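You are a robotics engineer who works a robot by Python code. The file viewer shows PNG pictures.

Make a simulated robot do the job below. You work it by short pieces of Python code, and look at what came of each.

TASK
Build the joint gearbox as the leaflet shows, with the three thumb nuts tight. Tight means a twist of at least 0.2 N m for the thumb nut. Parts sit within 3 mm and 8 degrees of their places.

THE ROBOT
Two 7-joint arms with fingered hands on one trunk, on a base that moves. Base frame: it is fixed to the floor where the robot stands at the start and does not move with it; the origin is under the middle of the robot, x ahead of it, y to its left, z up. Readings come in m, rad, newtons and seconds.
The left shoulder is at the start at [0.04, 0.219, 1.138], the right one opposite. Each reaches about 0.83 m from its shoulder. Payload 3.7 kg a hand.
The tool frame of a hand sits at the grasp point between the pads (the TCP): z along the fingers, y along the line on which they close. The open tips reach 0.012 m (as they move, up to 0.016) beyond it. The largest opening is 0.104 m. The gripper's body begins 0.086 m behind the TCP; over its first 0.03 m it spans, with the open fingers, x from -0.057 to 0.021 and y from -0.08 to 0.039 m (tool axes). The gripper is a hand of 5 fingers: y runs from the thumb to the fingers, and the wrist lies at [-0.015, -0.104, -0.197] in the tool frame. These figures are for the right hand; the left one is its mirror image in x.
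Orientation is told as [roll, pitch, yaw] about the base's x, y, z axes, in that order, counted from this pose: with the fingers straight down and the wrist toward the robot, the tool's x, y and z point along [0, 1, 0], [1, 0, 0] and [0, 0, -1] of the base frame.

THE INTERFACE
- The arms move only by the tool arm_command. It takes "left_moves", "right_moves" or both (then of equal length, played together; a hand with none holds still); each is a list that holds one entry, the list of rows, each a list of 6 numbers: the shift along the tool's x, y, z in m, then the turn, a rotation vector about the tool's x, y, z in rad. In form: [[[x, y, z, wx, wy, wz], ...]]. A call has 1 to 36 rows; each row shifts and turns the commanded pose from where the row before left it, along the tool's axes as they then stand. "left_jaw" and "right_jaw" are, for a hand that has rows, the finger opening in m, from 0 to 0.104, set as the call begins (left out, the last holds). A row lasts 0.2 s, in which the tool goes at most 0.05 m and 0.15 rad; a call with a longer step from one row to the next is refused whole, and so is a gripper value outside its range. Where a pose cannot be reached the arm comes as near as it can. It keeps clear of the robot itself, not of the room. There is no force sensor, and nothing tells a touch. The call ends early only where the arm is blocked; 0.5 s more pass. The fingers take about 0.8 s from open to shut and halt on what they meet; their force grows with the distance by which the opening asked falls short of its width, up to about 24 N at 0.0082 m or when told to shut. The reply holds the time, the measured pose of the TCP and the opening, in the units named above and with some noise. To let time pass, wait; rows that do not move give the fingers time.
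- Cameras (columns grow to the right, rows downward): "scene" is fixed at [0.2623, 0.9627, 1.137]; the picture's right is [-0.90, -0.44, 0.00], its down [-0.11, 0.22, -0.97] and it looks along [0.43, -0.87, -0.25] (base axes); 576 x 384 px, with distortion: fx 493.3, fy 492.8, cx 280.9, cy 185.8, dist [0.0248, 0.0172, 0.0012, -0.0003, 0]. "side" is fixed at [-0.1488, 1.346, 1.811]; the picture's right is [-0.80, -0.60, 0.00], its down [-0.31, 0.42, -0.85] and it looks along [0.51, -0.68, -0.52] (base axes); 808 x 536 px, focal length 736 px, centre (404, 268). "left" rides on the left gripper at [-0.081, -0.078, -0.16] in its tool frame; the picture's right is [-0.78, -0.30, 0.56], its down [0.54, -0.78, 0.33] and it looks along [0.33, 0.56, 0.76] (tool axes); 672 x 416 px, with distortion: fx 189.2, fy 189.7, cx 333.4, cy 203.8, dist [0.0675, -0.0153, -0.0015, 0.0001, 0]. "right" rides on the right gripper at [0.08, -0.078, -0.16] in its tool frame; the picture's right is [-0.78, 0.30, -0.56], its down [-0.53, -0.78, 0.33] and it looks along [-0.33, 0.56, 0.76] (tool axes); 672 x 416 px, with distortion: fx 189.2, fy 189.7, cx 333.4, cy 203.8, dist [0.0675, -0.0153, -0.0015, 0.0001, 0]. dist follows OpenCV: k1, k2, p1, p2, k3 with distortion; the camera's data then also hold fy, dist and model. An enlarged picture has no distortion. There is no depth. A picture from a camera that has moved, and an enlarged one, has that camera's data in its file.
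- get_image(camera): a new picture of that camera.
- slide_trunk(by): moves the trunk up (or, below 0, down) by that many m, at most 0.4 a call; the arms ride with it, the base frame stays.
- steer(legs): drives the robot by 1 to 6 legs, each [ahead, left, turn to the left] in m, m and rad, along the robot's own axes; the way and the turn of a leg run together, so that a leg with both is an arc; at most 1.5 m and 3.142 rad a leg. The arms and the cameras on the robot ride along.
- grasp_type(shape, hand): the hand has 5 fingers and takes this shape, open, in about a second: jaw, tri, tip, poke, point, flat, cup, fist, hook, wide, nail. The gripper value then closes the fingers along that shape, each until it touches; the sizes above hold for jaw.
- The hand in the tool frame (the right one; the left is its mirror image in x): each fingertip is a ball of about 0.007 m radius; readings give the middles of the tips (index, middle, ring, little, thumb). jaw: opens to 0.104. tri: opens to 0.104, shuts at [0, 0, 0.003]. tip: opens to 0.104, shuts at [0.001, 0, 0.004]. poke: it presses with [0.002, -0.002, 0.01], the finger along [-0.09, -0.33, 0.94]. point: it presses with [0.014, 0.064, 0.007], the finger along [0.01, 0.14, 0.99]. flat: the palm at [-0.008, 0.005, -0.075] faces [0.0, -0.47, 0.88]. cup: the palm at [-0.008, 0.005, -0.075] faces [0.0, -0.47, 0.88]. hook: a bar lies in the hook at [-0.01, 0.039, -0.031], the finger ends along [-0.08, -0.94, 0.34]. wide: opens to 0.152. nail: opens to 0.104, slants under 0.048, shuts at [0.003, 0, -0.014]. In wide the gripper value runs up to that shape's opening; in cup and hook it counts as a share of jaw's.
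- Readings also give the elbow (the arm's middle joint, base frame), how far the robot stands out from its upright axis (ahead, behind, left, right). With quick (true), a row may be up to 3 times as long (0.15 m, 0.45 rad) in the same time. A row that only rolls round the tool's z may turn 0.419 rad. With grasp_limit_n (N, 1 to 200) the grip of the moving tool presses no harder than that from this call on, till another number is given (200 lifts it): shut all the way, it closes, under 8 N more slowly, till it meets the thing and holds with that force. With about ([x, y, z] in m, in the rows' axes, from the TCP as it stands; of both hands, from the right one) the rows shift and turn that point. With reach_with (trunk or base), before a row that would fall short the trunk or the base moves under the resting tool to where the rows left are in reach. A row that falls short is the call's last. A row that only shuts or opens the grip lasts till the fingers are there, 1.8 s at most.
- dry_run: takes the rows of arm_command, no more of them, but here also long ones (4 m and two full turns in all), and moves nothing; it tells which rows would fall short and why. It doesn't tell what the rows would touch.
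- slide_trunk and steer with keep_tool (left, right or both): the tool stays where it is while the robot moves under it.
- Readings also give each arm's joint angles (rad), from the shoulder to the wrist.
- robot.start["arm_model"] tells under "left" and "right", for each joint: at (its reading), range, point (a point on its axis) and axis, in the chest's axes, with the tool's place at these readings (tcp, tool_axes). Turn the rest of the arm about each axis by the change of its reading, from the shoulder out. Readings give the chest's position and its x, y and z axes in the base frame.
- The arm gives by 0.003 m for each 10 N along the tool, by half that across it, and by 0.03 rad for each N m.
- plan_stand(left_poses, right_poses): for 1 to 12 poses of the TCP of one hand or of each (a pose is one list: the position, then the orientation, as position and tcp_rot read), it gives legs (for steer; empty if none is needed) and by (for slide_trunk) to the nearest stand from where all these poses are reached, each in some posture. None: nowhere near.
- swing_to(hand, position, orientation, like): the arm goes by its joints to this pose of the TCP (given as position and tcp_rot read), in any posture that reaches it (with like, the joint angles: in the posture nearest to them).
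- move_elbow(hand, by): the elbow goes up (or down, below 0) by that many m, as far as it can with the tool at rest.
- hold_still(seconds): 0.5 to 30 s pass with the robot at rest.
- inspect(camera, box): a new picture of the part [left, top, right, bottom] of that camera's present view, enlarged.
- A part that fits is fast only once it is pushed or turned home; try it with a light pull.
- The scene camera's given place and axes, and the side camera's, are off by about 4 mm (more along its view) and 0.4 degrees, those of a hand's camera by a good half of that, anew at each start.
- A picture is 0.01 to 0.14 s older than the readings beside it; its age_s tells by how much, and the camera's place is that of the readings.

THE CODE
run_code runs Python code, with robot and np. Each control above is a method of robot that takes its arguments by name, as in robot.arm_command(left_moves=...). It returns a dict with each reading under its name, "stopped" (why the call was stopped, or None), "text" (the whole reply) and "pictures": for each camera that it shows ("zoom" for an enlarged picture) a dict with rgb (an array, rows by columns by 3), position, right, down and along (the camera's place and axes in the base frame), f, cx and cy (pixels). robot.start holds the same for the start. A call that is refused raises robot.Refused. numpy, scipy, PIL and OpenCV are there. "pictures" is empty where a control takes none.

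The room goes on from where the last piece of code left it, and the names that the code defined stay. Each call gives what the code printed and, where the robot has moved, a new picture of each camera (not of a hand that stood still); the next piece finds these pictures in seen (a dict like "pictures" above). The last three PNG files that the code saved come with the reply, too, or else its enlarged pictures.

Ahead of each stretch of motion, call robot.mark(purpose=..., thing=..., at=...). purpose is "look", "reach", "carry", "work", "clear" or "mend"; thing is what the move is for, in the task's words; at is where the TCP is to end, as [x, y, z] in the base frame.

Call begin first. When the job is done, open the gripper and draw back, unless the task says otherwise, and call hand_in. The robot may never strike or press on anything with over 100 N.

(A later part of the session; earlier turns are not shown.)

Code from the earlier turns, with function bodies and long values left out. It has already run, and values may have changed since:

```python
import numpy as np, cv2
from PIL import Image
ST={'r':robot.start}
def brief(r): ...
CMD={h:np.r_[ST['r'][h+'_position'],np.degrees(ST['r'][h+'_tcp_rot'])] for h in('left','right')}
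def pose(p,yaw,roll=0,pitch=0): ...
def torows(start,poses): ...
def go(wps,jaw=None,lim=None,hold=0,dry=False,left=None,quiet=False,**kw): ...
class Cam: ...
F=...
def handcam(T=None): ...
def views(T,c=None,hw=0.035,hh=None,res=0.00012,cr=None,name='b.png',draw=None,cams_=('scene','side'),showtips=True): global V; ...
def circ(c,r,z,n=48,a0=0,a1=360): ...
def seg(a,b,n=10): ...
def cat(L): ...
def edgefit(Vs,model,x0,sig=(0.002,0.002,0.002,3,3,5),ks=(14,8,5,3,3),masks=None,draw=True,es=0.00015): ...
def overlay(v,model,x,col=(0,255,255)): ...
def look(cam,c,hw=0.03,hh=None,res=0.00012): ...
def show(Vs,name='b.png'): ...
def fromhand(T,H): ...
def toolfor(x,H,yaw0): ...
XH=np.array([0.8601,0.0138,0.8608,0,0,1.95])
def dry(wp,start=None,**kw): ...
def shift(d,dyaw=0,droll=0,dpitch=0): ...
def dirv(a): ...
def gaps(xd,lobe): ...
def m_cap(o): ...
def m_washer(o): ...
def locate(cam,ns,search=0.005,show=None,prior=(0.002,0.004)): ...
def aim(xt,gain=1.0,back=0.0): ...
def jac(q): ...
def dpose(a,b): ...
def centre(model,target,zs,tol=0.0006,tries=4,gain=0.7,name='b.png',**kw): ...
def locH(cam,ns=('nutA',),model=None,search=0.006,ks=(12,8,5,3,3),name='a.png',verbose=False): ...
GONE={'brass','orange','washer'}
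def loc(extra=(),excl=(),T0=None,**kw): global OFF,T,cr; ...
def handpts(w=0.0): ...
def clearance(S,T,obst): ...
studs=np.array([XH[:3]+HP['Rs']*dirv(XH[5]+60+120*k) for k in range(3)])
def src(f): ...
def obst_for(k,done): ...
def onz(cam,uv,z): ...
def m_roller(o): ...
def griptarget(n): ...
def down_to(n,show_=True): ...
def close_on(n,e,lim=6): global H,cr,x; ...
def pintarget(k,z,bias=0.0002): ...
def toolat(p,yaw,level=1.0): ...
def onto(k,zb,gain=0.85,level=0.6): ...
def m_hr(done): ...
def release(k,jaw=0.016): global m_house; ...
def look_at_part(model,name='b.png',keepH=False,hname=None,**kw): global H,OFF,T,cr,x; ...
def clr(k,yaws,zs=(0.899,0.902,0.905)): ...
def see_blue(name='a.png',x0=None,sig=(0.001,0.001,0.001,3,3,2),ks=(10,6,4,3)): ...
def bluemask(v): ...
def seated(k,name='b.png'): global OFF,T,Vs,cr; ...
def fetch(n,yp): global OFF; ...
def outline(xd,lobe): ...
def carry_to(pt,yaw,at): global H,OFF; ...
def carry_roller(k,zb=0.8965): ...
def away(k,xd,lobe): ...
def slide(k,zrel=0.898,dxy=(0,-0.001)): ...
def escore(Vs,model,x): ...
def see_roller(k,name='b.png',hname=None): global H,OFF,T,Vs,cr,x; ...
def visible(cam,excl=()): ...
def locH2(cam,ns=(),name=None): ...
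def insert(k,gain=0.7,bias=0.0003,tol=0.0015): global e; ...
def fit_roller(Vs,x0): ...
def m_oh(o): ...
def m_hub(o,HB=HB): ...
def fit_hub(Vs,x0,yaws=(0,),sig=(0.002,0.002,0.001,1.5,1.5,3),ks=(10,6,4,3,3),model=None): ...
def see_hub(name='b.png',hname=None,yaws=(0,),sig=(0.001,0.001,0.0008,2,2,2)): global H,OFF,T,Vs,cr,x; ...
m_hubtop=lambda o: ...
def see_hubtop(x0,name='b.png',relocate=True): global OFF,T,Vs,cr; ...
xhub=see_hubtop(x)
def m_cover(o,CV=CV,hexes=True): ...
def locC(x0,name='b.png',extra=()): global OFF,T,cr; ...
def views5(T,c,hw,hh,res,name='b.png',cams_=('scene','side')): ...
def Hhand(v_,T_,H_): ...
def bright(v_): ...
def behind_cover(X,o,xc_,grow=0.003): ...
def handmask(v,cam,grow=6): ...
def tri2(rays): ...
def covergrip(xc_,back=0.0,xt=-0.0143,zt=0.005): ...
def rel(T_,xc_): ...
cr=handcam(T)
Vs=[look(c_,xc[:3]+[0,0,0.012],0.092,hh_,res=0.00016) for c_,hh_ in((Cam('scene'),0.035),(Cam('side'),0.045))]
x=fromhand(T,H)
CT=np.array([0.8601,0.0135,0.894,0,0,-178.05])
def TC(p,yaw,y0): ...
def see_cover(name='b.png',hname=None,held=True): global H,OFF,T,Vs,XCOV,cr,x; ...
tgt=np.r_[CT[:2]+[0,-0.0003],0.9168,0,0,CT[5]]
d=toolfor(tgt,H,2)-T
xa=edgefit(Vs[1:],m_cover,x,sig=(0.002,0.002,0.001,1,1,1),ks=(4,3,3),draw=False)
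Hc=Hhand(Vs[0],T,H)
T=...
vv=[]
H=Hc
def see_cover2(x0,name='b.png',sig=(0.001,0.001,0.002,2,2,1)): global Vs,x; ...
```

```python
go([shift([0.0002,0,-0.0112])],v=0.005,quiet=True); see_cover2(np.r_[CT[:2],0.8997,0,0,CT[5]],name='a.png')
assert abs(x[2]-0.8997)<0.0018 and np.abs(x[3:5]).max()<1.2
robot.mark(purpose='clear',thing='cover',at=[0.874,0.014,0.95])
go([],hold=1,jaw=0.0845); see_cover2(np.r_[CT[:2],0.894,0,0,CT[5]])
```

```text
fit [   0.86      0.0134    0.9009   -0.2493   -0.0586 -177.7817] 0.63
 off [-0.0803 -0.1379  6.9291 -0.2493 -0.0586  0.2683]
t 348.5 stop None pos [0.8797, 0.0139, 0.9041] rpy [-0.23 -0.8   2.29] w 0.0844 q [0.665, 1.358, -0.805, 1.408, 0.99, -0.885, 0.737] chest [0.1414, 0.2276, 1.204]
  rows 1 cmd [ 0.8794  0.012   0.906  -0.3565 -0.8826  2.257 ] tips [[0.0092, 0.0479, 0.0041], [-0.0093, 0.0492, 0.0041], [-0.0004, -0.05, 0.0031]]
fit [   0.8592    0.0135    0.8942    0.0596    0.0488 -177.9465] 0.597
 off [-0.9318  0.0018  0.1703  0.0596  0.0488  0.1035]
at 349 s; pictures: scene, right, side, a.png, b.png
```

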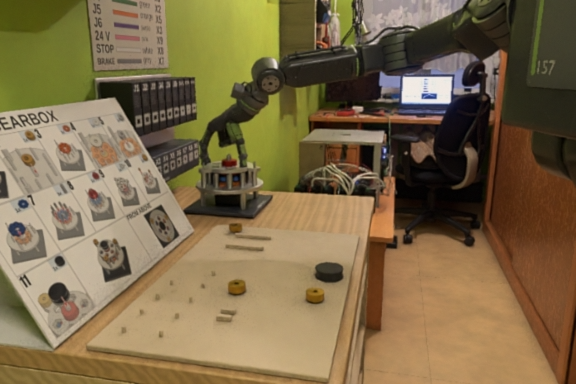

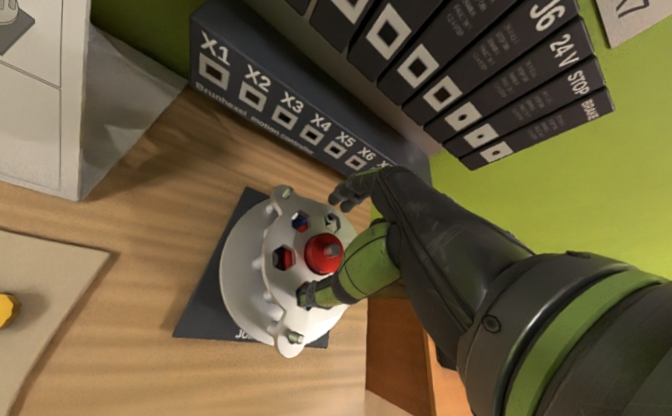

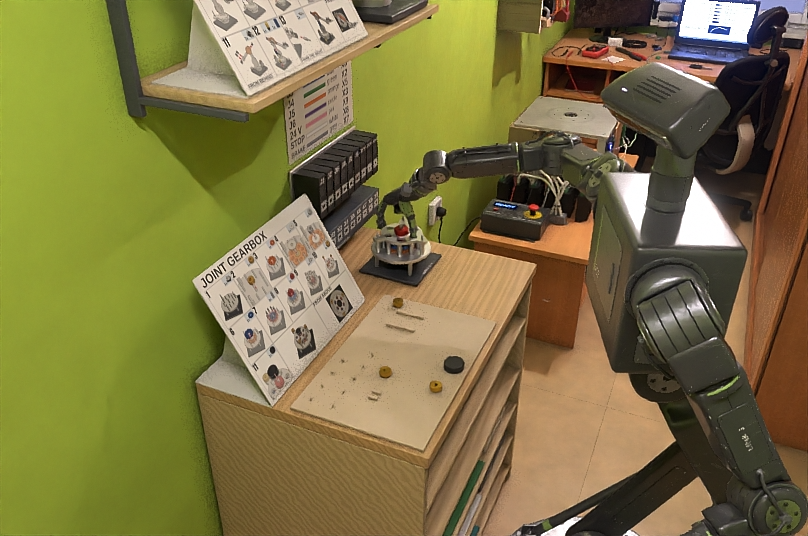

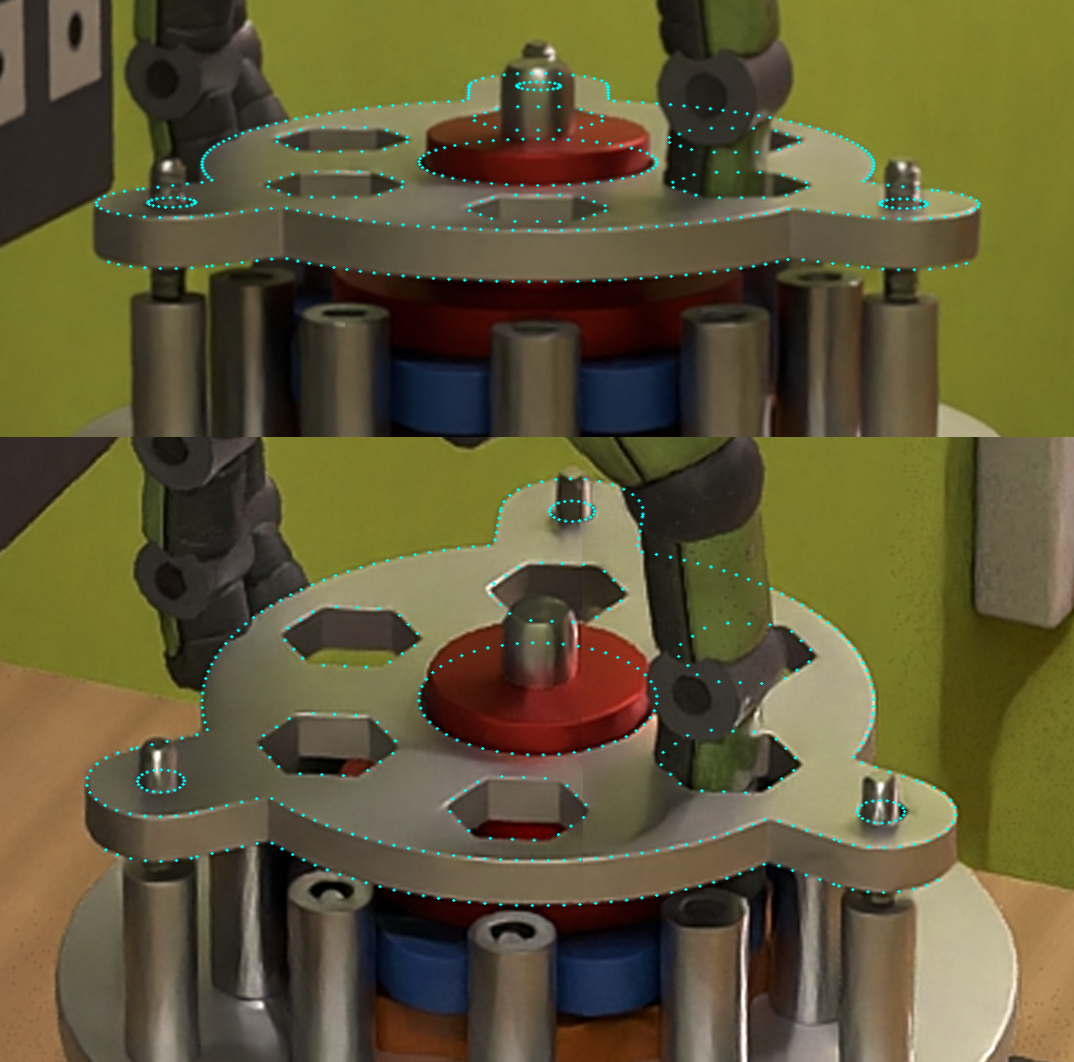

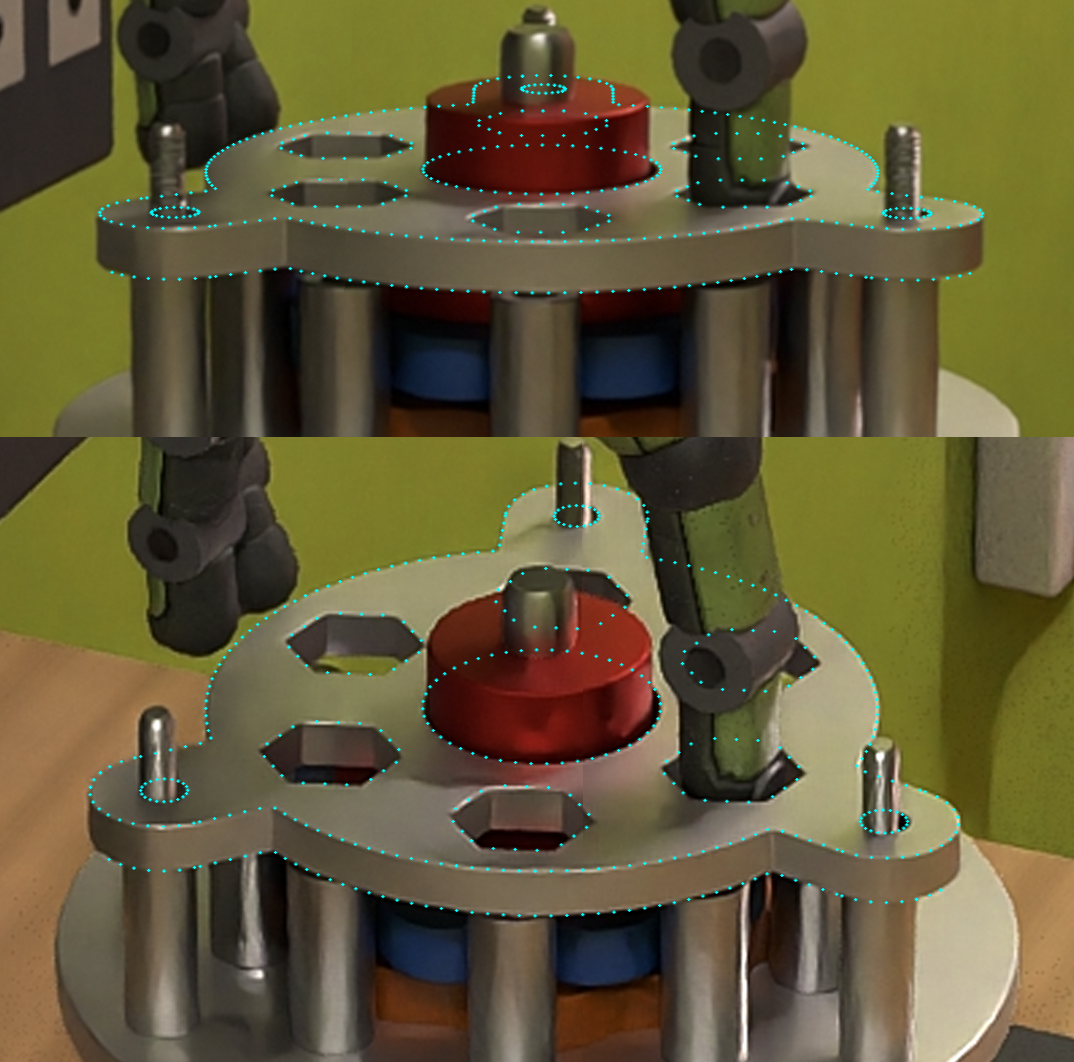

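```python
xcov=x.copy(); XCOV=xcov
cs=Cam('scene'); cd=Cam('side')
A=[look(cs,np.r_[c_[:2],0.817],0.02,0.016,res=0.00007) for c_ in([0.749,0.177],F['nutB'][0],F['nutC'][0])]
B=[look(cd,np.r_[c_[:2],0.817],0.02,0.018,res=0.00007) for c_ in([0.749,0.177],F['nutB'][0],F['nutC'][0])]
Image.fromarray(np.vstack([np.hstack([v['rgb'] for v in A]),np.hstack([v['rgb'] for v in B])])).save('a.png')
cr=handcam(); T=locH2(cr,[]); OFF=CMD['right']-T
show([look(c_,np.r_[s_[:2],0.908],0.009,0.012,res=0.00004) for c_,s_ in((cs,studs[0]),(cs,studs[1]),(cr,studs[0]),(cr,studs[1]))],'b.png')
print(ST['r']["right joints allow a turn about the tool's z of"])
```

```text
T [ 0.8733  0.0146  0.906  -0.4191 -1.128   2.1407] cmd-T [ 6.2 -2.7 -0.   0.1  0.2  0.1] res 0.05
[1.92, -1.396]
at 349 s; pictures: a.png, b.png
```

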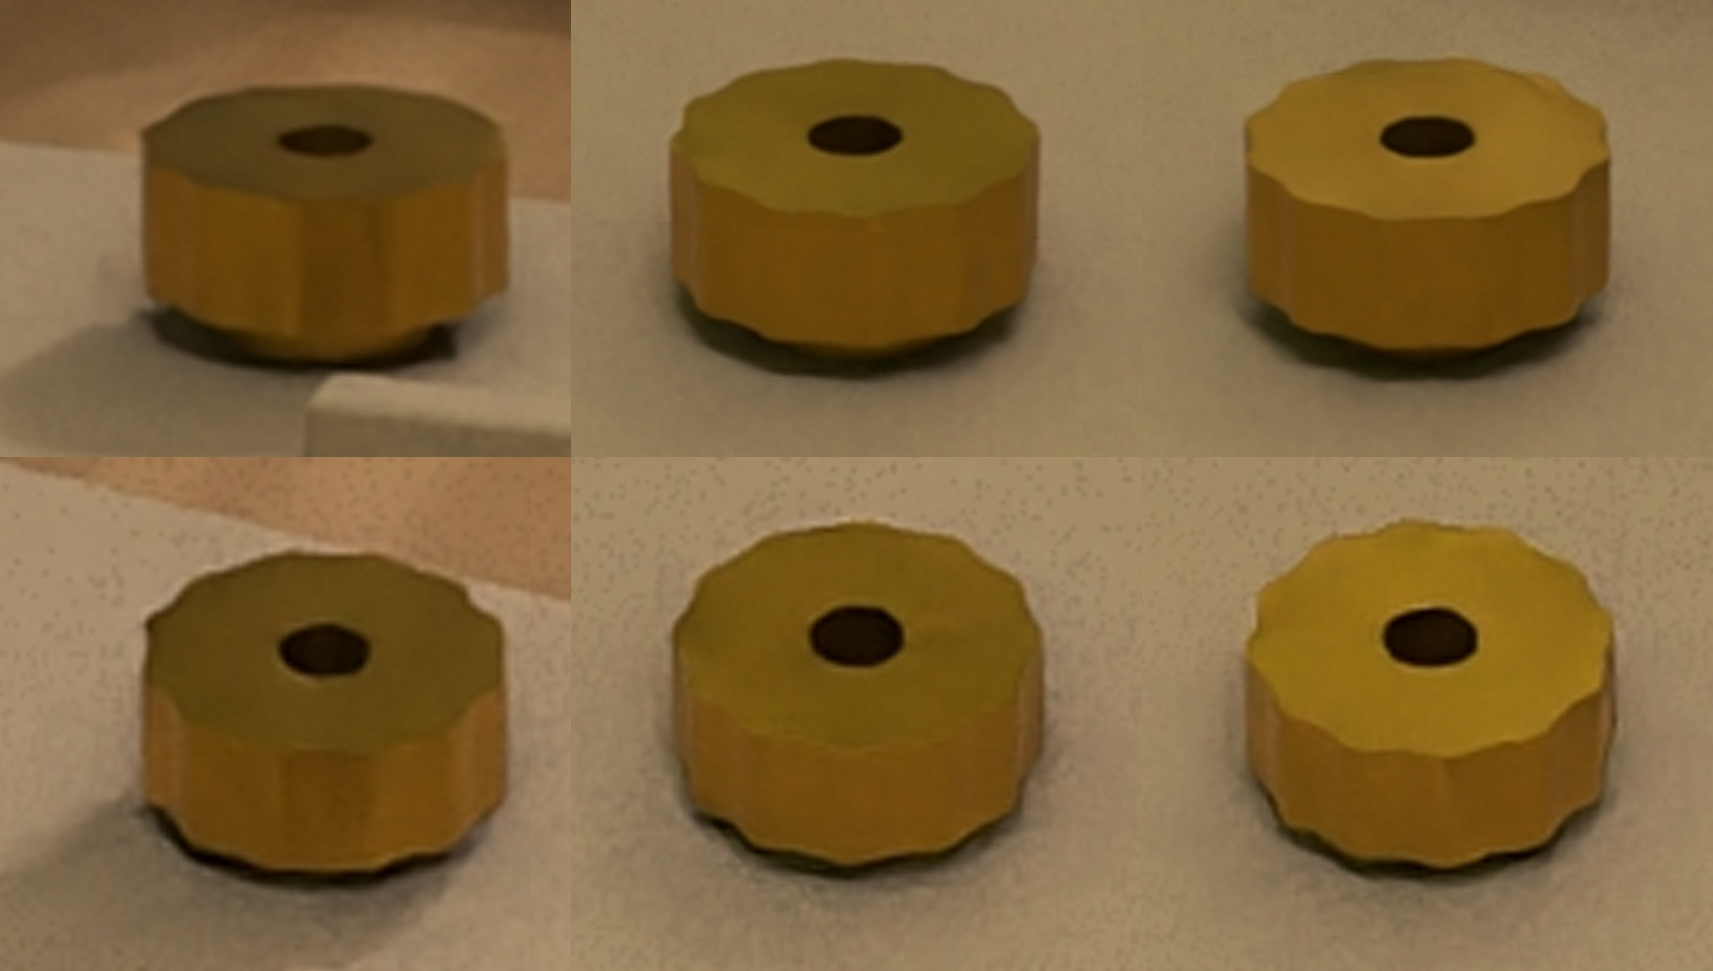

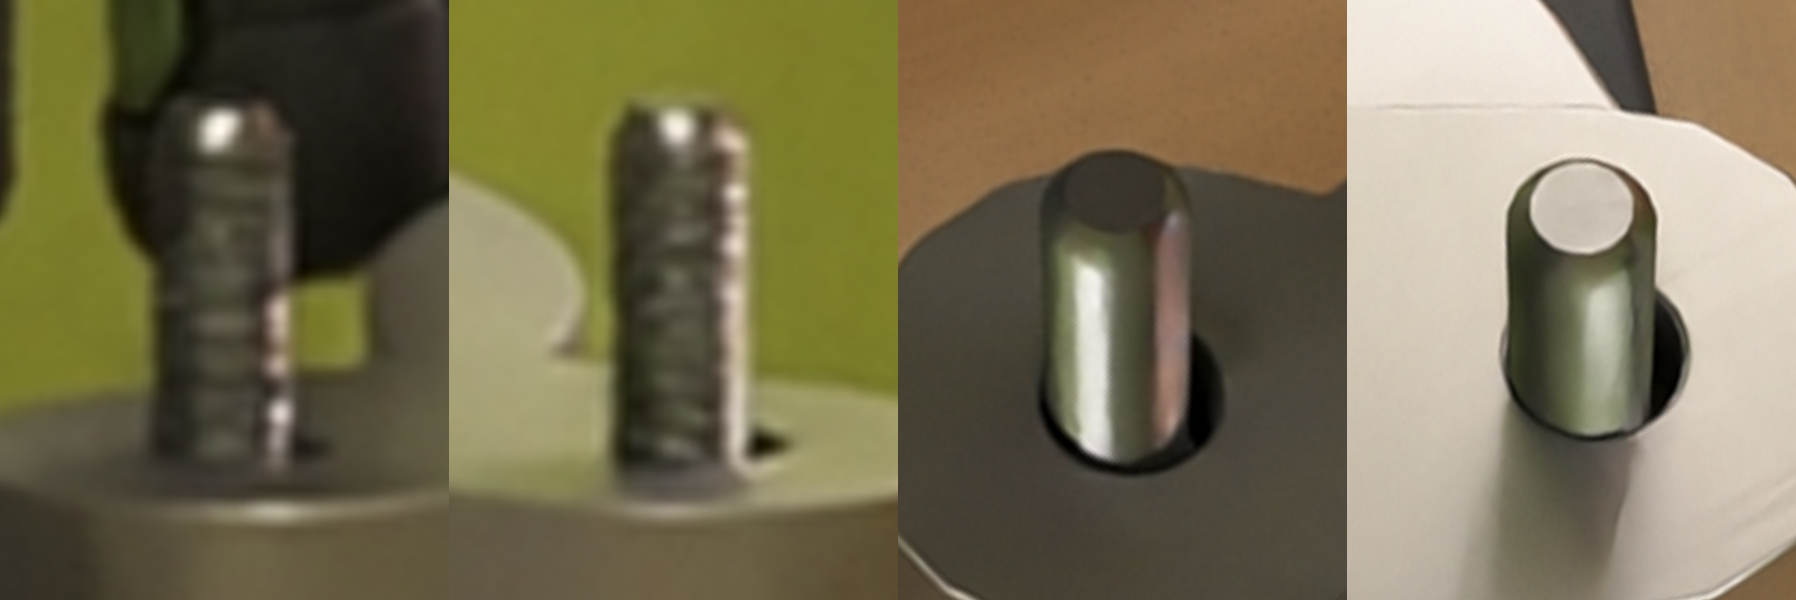

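```python
import inspect as _i
print(CMD, OFF)
print(F.keys(), GONE)
r=ST['r']; print(r['text'][:3000])
a=robot.get_image(camera='scene')['pictures']['scene']['rgb']; b=robot.get_image(camera='side')['pictures']['side']['rgb']; c=robot.get_image(camera='right')['pictures']['right']['rgb']
from PIL import Image
W=Image.new('RGB',(1500,960))
W.paste(Image.fromarray(a),(0,0)); W.paste(Image.fromarray(b),(600,0)); W.paste(Image.fromarray(c),(0,540)); W.save('now.png')
```

```text
{'left': array([ 0.13,  0.66,  0.6 ,  0.  ,  0.  , 34.  ]), 'right': array([ 0.8794,  0.012 ,  0.906 , -0.3565, -0.8826,  2.257 ])} [ 0.0062 -0.0027 -0.      0.0626  0.2454  0.1163]
dict_keys(['brass', 'gray', 'washer', 'blue', 'nutA', 'orange', 'nutB', 'nutC', 'hubtop', 'R1', 'R2', 'R3', 'R4', 'R5', 'R6', 'R7', 'R8', 'R9', 'cap', 'cv1', 'cv2', 'cv3']) {'R8', 'R7', 'blue', 'hubtop', 'orange', 'R1', 'R5', 'gray', 'R2', 'cv2', 'R4', 'R6', 'washer', 'brass', 'R3', 'cv3', 'nutA', 'R9', 'cv1'}
t: 348.5
left_position: [0.129, 0.6591, 0.6017]
left_tcp_rot: [0.003, -0.001, 0.592]
left_gripper_width: 0.1038
left_shape: jaw
left_fingertips: [[-0.0063, 0.0577, 0.0031], [0.0111, 0.0594, 0.0036], [0.0277, 0.0602, -0.0001], [0.0427, 0.0572, -0.0184], [0.0005, -0.058, 0.0018]]
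left_joint angles: [-0.6, 0.239, 0.284, 1.646, 0.74, -0.531, -0.539]
left_elbow: [-0.1236, 0.4101, 0.9408]
right_position: [0.8797, 0.0139, 0.9041]
right_tcp_rot: [-0.004, -0.014, 0.04]
right_gripper_width: 0.0844
right_shape: tri
right_fingertips: [[0.0092, 0.0479, 0.0041], [-0.0093, 0.0492, 0.0041], [-0.0253, -0.0072, -0.0601], [-0.036, -0.0081, -0.0659], [-0.0004, -0.05, 0.0031]]
right_joint angles: [0.665, 1.358, -0.805, 1.408, 0.99, -0.885, 0.737]
right_elbow: [0.5197, -0.1491, 1.1497]
right joints allow a turn about the tool's z of: [1.92, -1.396]
trunk travel left (down, up): [-0.439, 0.032]
robot x, y, heading: [0.1409, 0.228, 0.603]
stands out: [0.55, 0.314, 0.43, 0.658]
chest position: [0.1414, 0.2276, 1.204]
chest axes: [[0.8261, 0.5635, 0.0], [-0.5635, 0.8261, 0.0013], [0.0007, -0.001, 1.0]]
at 349 s; pictures: now.png
```

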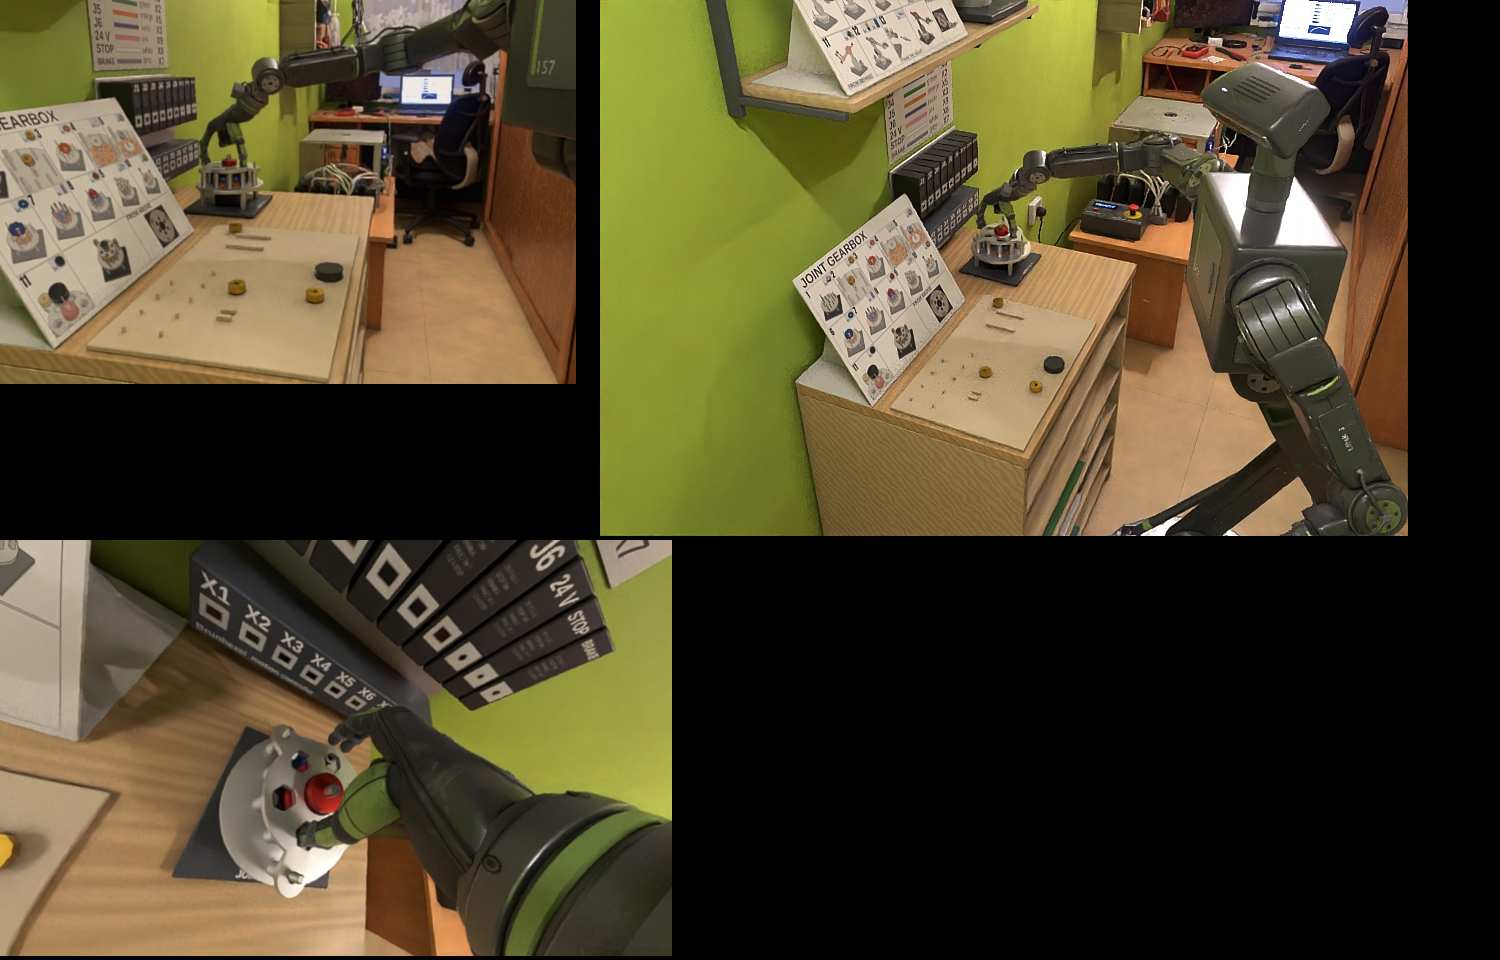

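```python
print(F['nutB'],F['nutA'],F['cap'])
z1=robot.inspect(camera='scene',box=[0,215,200,345])['pictures']['zoom']['rgb']
z2=robot.inspect(camera='scene',box=[205,210,275,256])['pictures']['zoom']['rgb']
z3=robot.inspect(camera='side',box=[370,285,440,331])['pictures']['zoom']['rgb']
print(z1.shape,z2.shape,z3.shape)
W=Image.new('RGB',(1500,1000))
W.paste(Image.fromarray(z1),(0,0)); W.paste(Image.fromarray(z2),(0,500)); W.paste(Image.fromarray(z3),(650,450)); W.save('now.png')
```

```text
(array([0.6078, 0.401 , 0.824 ]), [0.003]) ([0.7502, 0.1767, 0.824], [0.003]) (array([0.5068, 0.2925, 0.825 ]), [0.0219])
(384, 576, 3) (384, 576, 3) (536, 808, 3)
at 349 s; pictures: now.png
```

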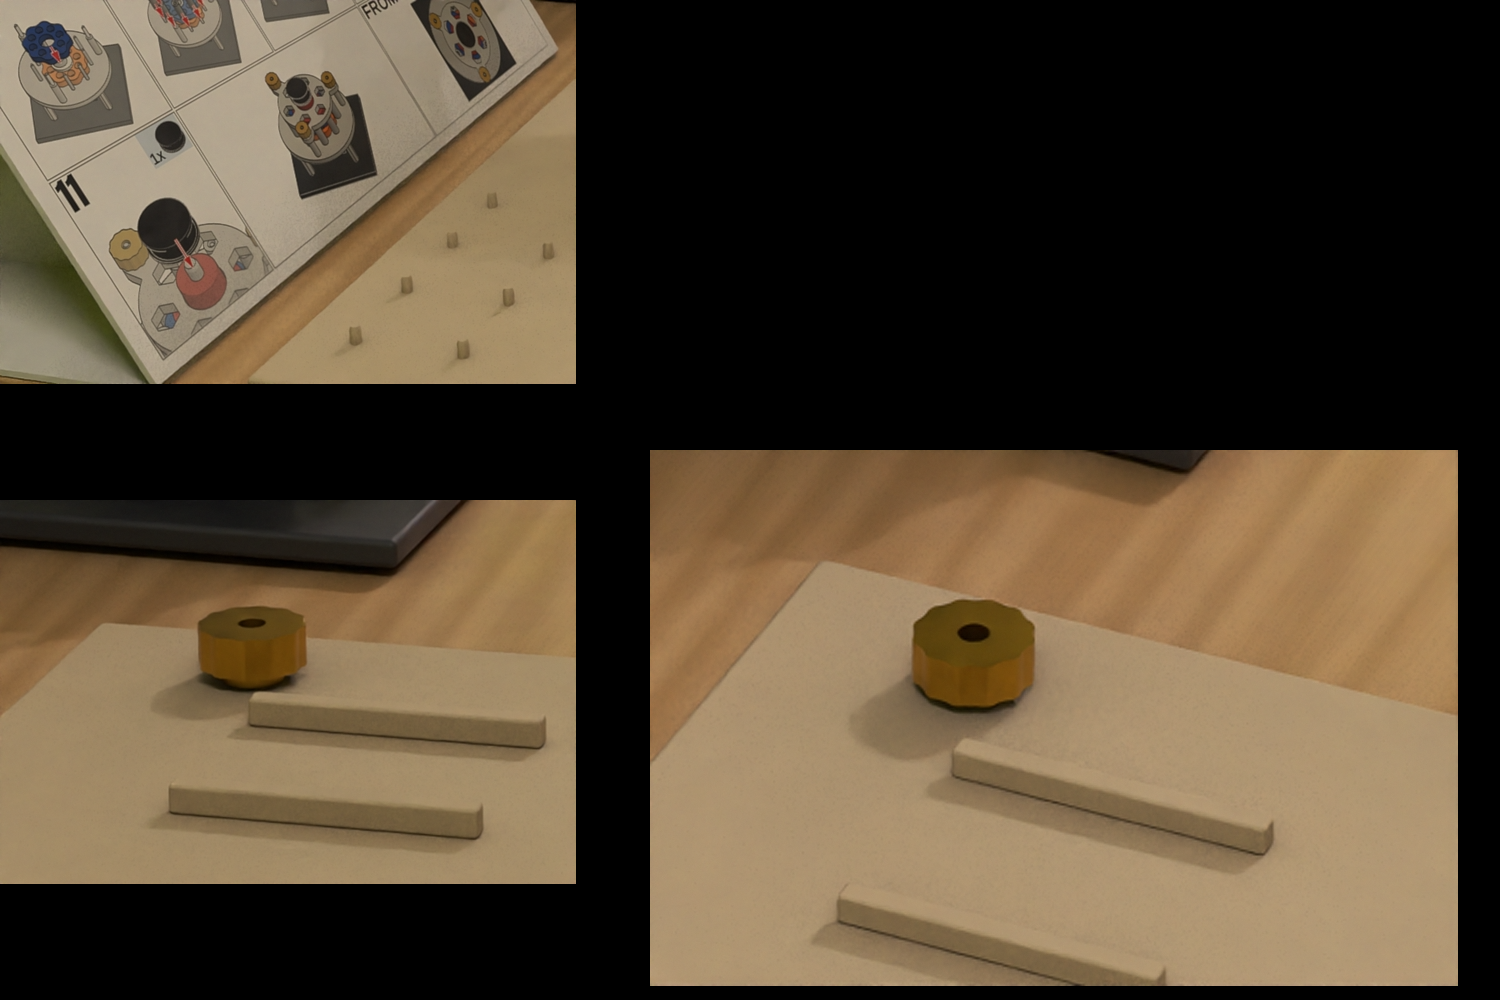

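```python
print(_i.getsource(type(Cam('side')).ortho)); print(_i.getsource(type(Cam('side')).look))
cs,cd=Cam('scene'),Cam('side')
Vs=[look(c,np.array(p),0.02,res=0.0001) for p in [(0.747,0.175,0.82),(0.6078,0.401,0.82)] for c in (cs,cd)]
show(Vs,'b.png')
```

```text
at 349 s; pictures: b.png
```

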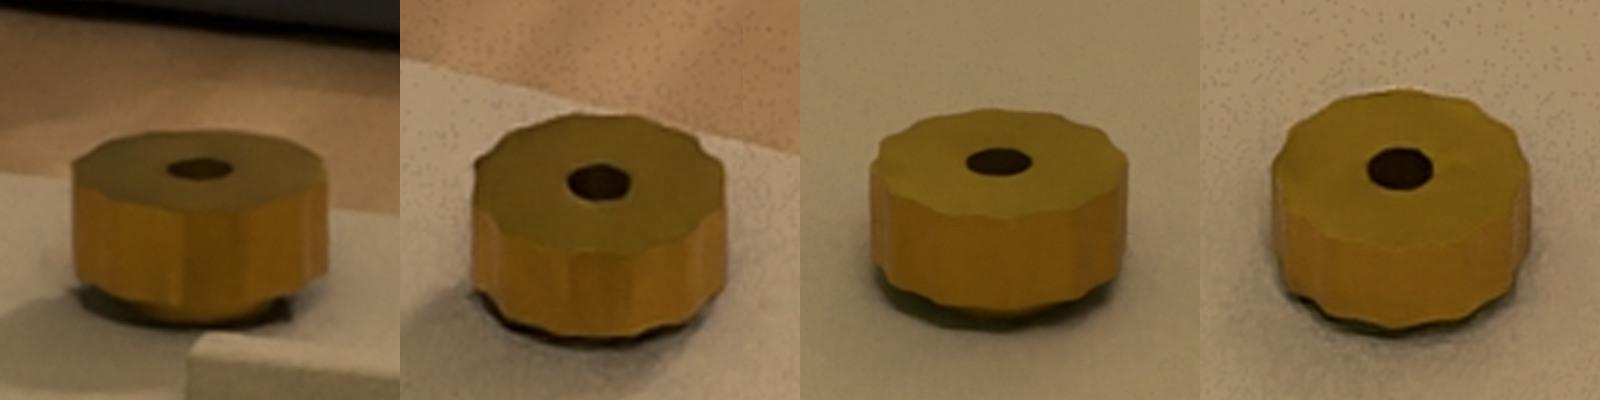

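```python
NR0,NRA,NH=0.0125,0.0005,0.014
def flute(z,a0=0,a1=360,n=120):
    t=np.radians(np.linspace(a0,a1,n,endpoint=False)); r=NR0+NRA*np.cos(12*t); dr=-12*NRA*np.sin(12*t)
    X=np.c_[r*np.cos(t),r*np.sin(t),np.full(n,z)]; Tn=np.c_[dr*np.cos(t)-r*np.sin(t),dr*np.sin(t)+r*np.cos(t),np.zeros(n)]
    return X,Tn/np.linalg.norm(Tn,axis=1,keepdims=True)
def m_nut(o):
    az=np.degrees(np.arctan2(o[1],o[0])); L=[flute(NH),circ((0,0),0.0033,NH,40),flute(0.004,az-75,az+75,50)]
    X,_=flute(0,n=360); u=np.array([-np.sin(np.radians(az)),np.cos(np.radians(az))])
    d=X[:,:2]-o[:2]; s=(d@u)/np.linalg.norm(d,axis=1)
    for j in (s.argmax(),s.argmin()): L.append(seg((X[j,0],X[j,1],0.004),(X[j,0],X[j,1],NH),12))
    return cat(L)
def see_nut(x0,cams=None,name='b.png',sig=(0.002,0.002,0.001,1.5,1.5,6),yaws=(0,10,20),ks=(10,6,4,3,3)):
    global Vs
    cams=cams or [Cam('scene'),Cam('side')]
    Vs=[look(c,np.array(x0[:3])+[0,0,0.009],0.02,res=0.0001) for c in cams]
    x=fit_hub(Vs,x0,yaws=yaws,sig=sig,ks=ks,model=m_nut)
    if name: show(Vs,name)
    return x
rows=[]; XN={}
for n,p in [('nutA',(0.747,0.175)),('nutB',(0.6078,0.401)),('nutC',(0.4966,0.3751))]:
    XN[n]=see_nut([p[0],p[1],0.810,0,0,0],[cs,cd],None,sig=(0.002,0.002,0.0003,0.5,0.5,6)); rows.append(np.hstack([v['rgb'] for v in Vs]))
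Image.fromarray(np.vstack(rows)).save('b.png')
```

```text
fit [ 0.7452  0.1777  0.8103 -0.0272 -0.0614 20.8643] 0.685
fit [0.6077 0.4011 0.8101 0.0048 0.0584 7.1807] 0.726
fit [ 0.4965  0.3751  0.8101 -0.2065 -0.0389 10.4517] 0.813
at 349 s; pictures: b.png
```

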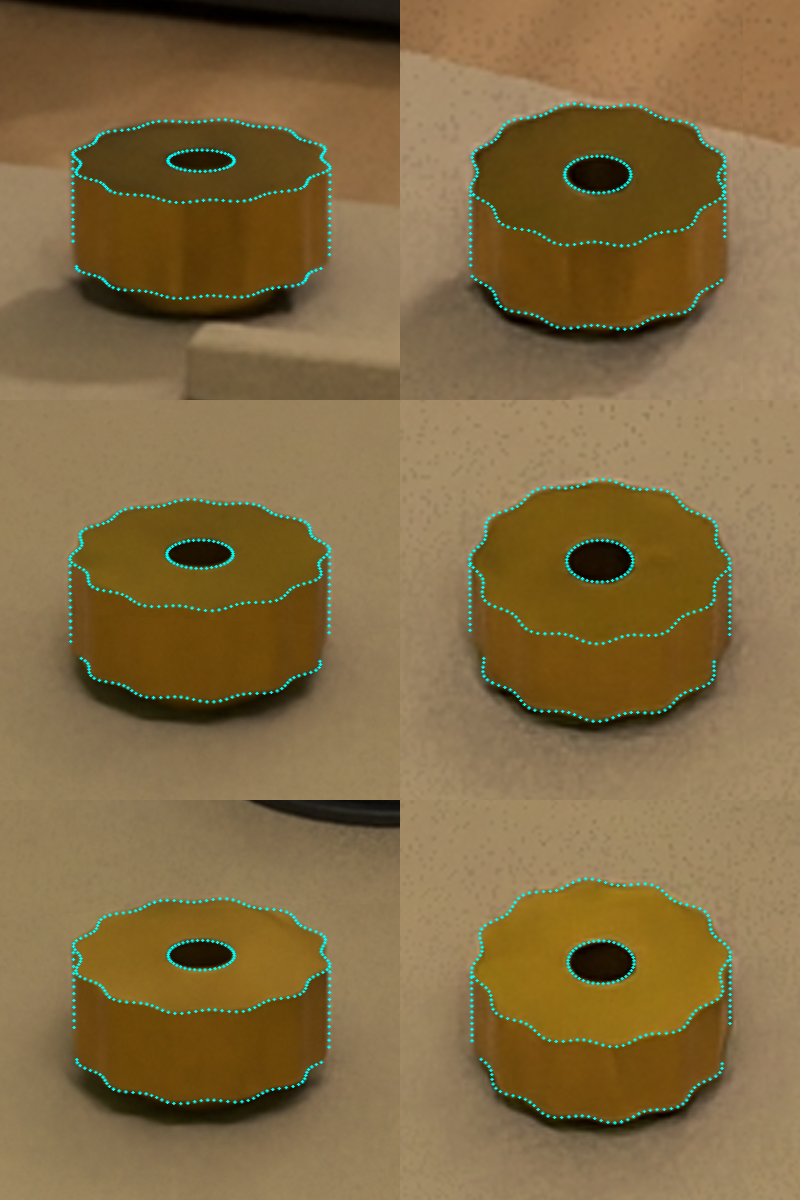

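```python
F['nutA']=(np.array([0.7452,0.1777,0.824]),[0.003])
c0=np.array([0.7452,0.1777,0.815]); im=cd.ortho(c0,0.06,0.00015); n=im.shape[0]
def px(p): return (int(n/2-(p[1]-c0[1])/0.00015),int(n/2-(p[0]-c0[0])/0.00015))
for yaw,col in [(66,(0,255,255)),(36,(255,0,255))]:
    u=np.array([np.cos(np.radians(yaw)),np.sin(np.radians(yaw))]); w=np.array([-u[1],u[0]])
    for p in [c0[:2]-0.027*u,c0[:2]+0.026*u+0.009*w,c0[:2]+0.026*u-0.009*w]: cv2.circle(im,px(p),int(0.007/0.00015),col,1)
Image.fromarray(im).save('b.png')
OH=np.array([0.0053,-0.0025,-0.0007,0,0,0]); OM=np.array([0.0046,-0.0012,-0.0003,0,0,0])
up=CMD['right'].copy(); up[2]=0.965
dry([up,pose([0.765,0.155,0.95],60)+OM,pose([0.7452,0.1777,0.86],66)+OM,pose([0.7452,0.1777,0.822],66)+OM])
for i,s in enumerate(studs):
    for y0,y1 in [(60,-75),(75,-60),(45,-90),(30,-105)]:
        print(i,y0,y1,end=' '); dry([pose([0.83,0.06,0.97],y0)+OH,pose([s[0],s[1],0.915],y0)+OH,pose([s[0],s[1],0.915],y1)+OH])
```

```text
0 60 -75 0 75 -60 0 45 -90 0 30 -105 1 60 -75 1 75 -60 1 45 -90 1 30 -105 2 60 -75 2 75 -60 2 45 -90 2 30 -105
at 349 s; pictures: scene, side, b.png
```

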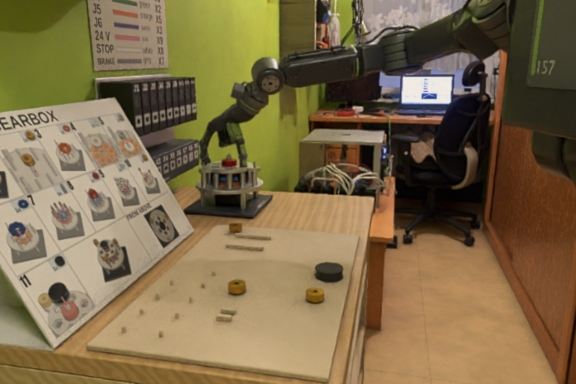

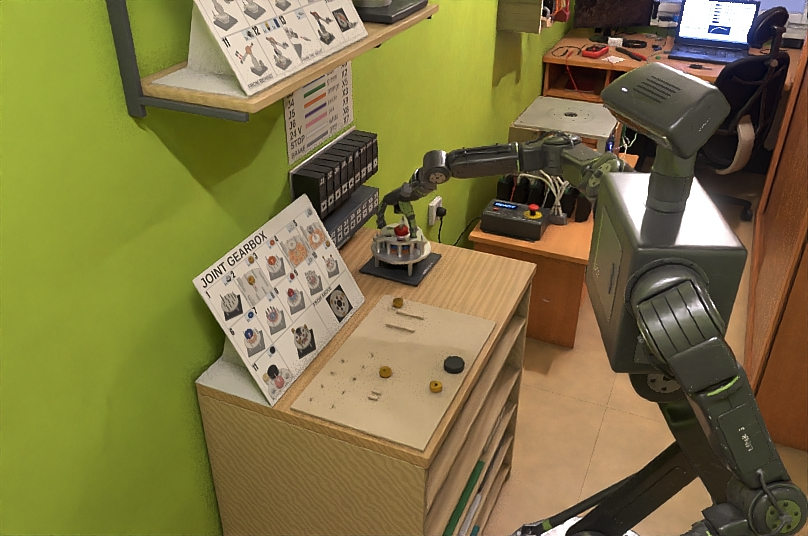

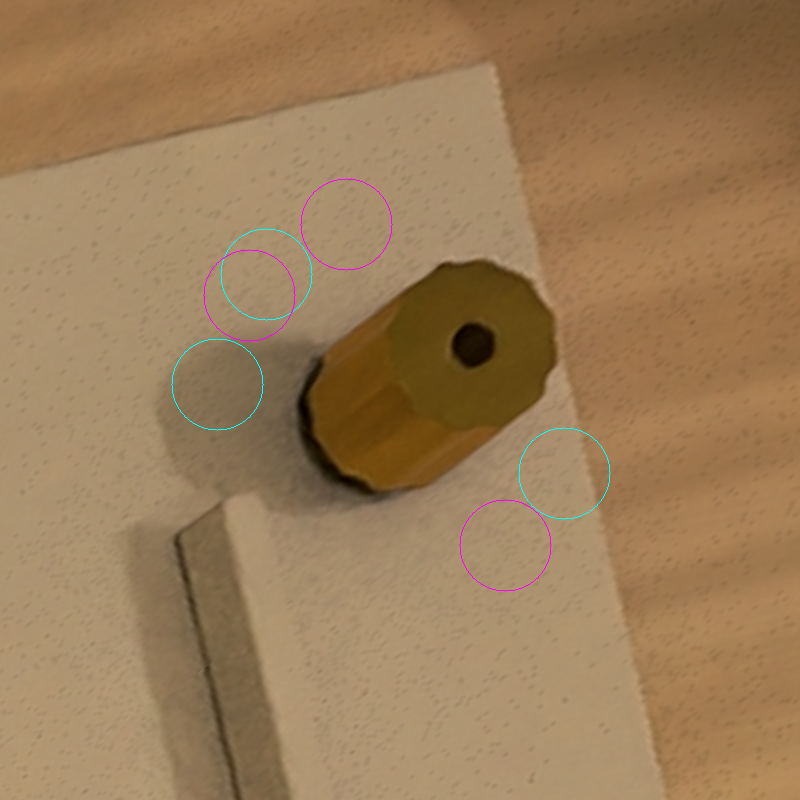

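```python
print(dry([up,pose([0.765,0.155,0.95],60)+OM,pose([0.7452,0.1777,0.86],66)+OM,pose([0.7452,0.1777,0.822],66)+OM]))
def dryl(wps):
    ps=[]; a=CMD['right']
    for b in wps:
        n=int(np.ceil(max(np.linalg.norm((b-a)[:3])/0.08,np.linalg.norm((b-a)[3:])/20,1))); ps+=[a+(b-a)*(k+1)/n for k in range(n)]; a=b
    rows=torows(CMD['right'],np.array(ps)); t=robot.dry_run(right_moves=[rows])['text'].split('\n')[0]
    return len(rows),t[:260]
for i,s in enumerate(studs):
    for y0,y1 in [(60,-75),(75,-60),(45,-90),(30,-105),(15,-120)]:
        print(i,y0,y1,dryl([pose([0.83,0.06,0.97],y0)+OH,pose([s[0],s[1],0.915],y0)+OH,pose([s[0],s[1],0.915],y1)+OH]))
show([look(cd,XH[:3]+[0,0,0.04],0.1,0.08,res=0.0003)])
```

```text
(14, 'every row is in reach')
0 60 -75 (12, 'every row is in reach')
0 75 -60 (13, 'every row is in reach')
0 45 -90 (12, 'every row is in reach')
0 30 -105 (11, 'right hand would fall short: row 11 (row 11: joint 4 at its end (1 is at the shoulder); short by 0.002 m and 0.122 rad; no clear posture reaches the last pose from here; it does with the base 0.1 m ahead and 0.0 to the left; it does with the tool turned by [0.')
0 15 -120 (11, 'right hand would fall short: row 10, 11 (row 10: joint 4 at its end (1 is at the shoulder); short by 0.002 m and 0.052 rad; no clear posture reaches the last pose from here; it does with the base 0.1 m ahead and 0.0 to the left; it does with the tool turned by')
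1 60 -75 (12, 'every row is in reach')
1 75 -60 (13, 'every row is in reach')
1 45 -90 (12, 'every row is in reach')
1 30 -105 (11, 'every row is in reach')
1 15 -120 (11, 'every row is in reach')
2 60 -75 (12, 'every row is in reach')
2 75 -60 (13, 'right hand would fall short: row 6, 7 (row 6: joint 4 at its end (1 is at the shoulder); short by 0.03 m and 0.0 rad; another posture of the arm reaches the last pose; with reach_with the robot looks for a place from which the rows are in reach)')
2 45 -90 (12, 'every row is in reach')
2 30 -105 (11, 'right hand would fall short: row 11 (row 11: the arm is stretched; short by 0.001 m and 0.105 rad; no clear posture reaches the last pose from here; it does with the base 0.1 m ahead and 0.0 to the left; it does with the tool turned by [0.262, -0.454, 0.0] rad')
2 15 -120 (11, 'right hand would fall short: row 11 (row 11: the arm is stretched; short by 0.002 m and 0.349 rad; no clear posture reaches the last pose from here; it does with the base 0.071 m ahead and -0.071 to the left; it does with the tool turned by [0.14, -0.506, 0.0]')
at 349 s; pictures: scene, side, b.png
```

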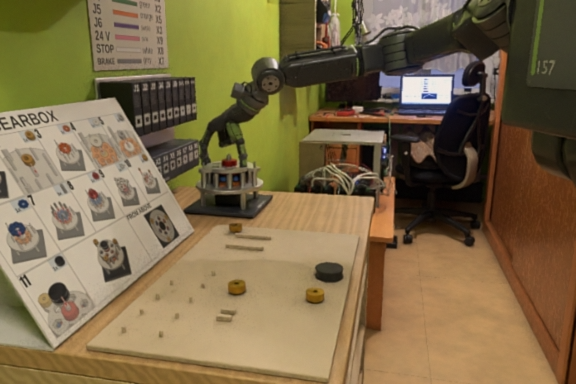

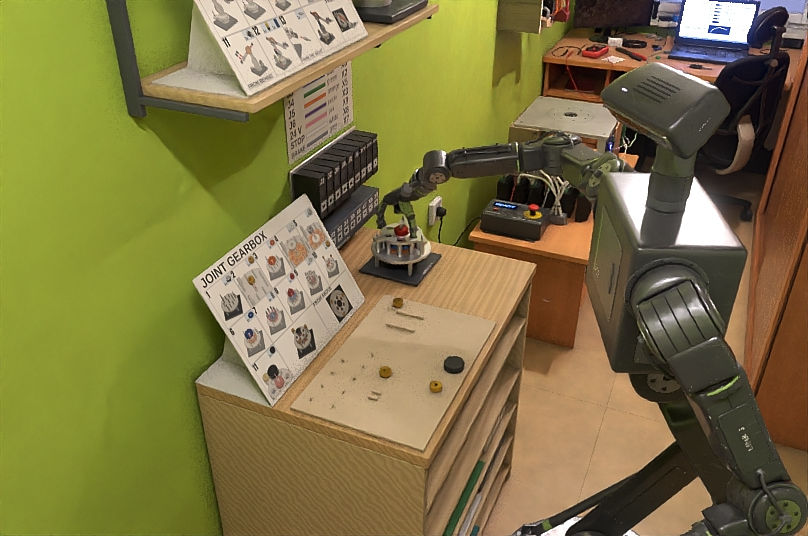

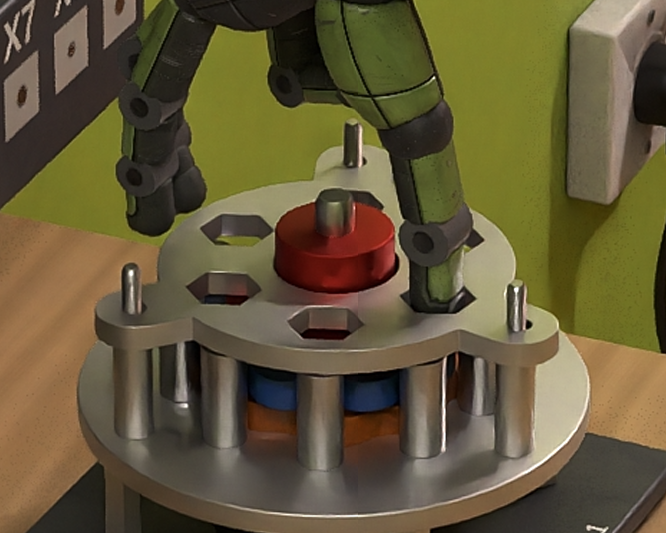

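```python
robot.mark(purpose='reach',thing='thumb nut',at=[0.7452,0.1777,0.822])
u1=CMD['right'].copy(); u1[2]=0.925; u1[0]-=0.0005
up=u1.copy(); up[2]=0.975
go([(u1,0.012),up,pose([0.7452,0.1777,0.95],62)+OM,pose([0.7452,0.1777,0.862],66)+OM],blend=[0.005,0.03,0.05])
GONE.discard('nutA')
cr=handcam(); print(visible(cr))
T=loc()
print(T,OFF)
views(T,np.array([0.7452,0.1777,0.835]),0.06,res=0.0002,cr=cr)
```

```text
t 351.8 stop None pos [0.7494, 0.1777, 0.8616] rpy [-0.06 -0.06 66.06] w 0.0851 q [0.611, 1.269, -0.838, 1.642, 1.529, -0.771, -0.368] chest [0.1412, 0.2289, 1.1962]
  rows 14 cmd [ 0.7498  0.1765  0.8617  0.      0.     66.    ] tips [[0.0099, 0.0488, 0.0033], [-0.0093, 0.0492, 0.0041], [-0.0004, -0.05, 0.0031]]
['nutB']
{'nutB': 0.0} 
 T [ 0.7438  0.1792  0.8618 -0.0048 -0.0037 65.9919] cmd-T [ 5.997  -2.6806 -0.0682  0.0048  0.0037  0.0081]
[ 0.7438  0.1792  0.8618 -0.0048 -0.0037 65.9919] [ 0.006  -0.0027 -0.0001  0.0048  0.0037  0.0081]
at 352 s; pictures: scene, right, side, b.png
```

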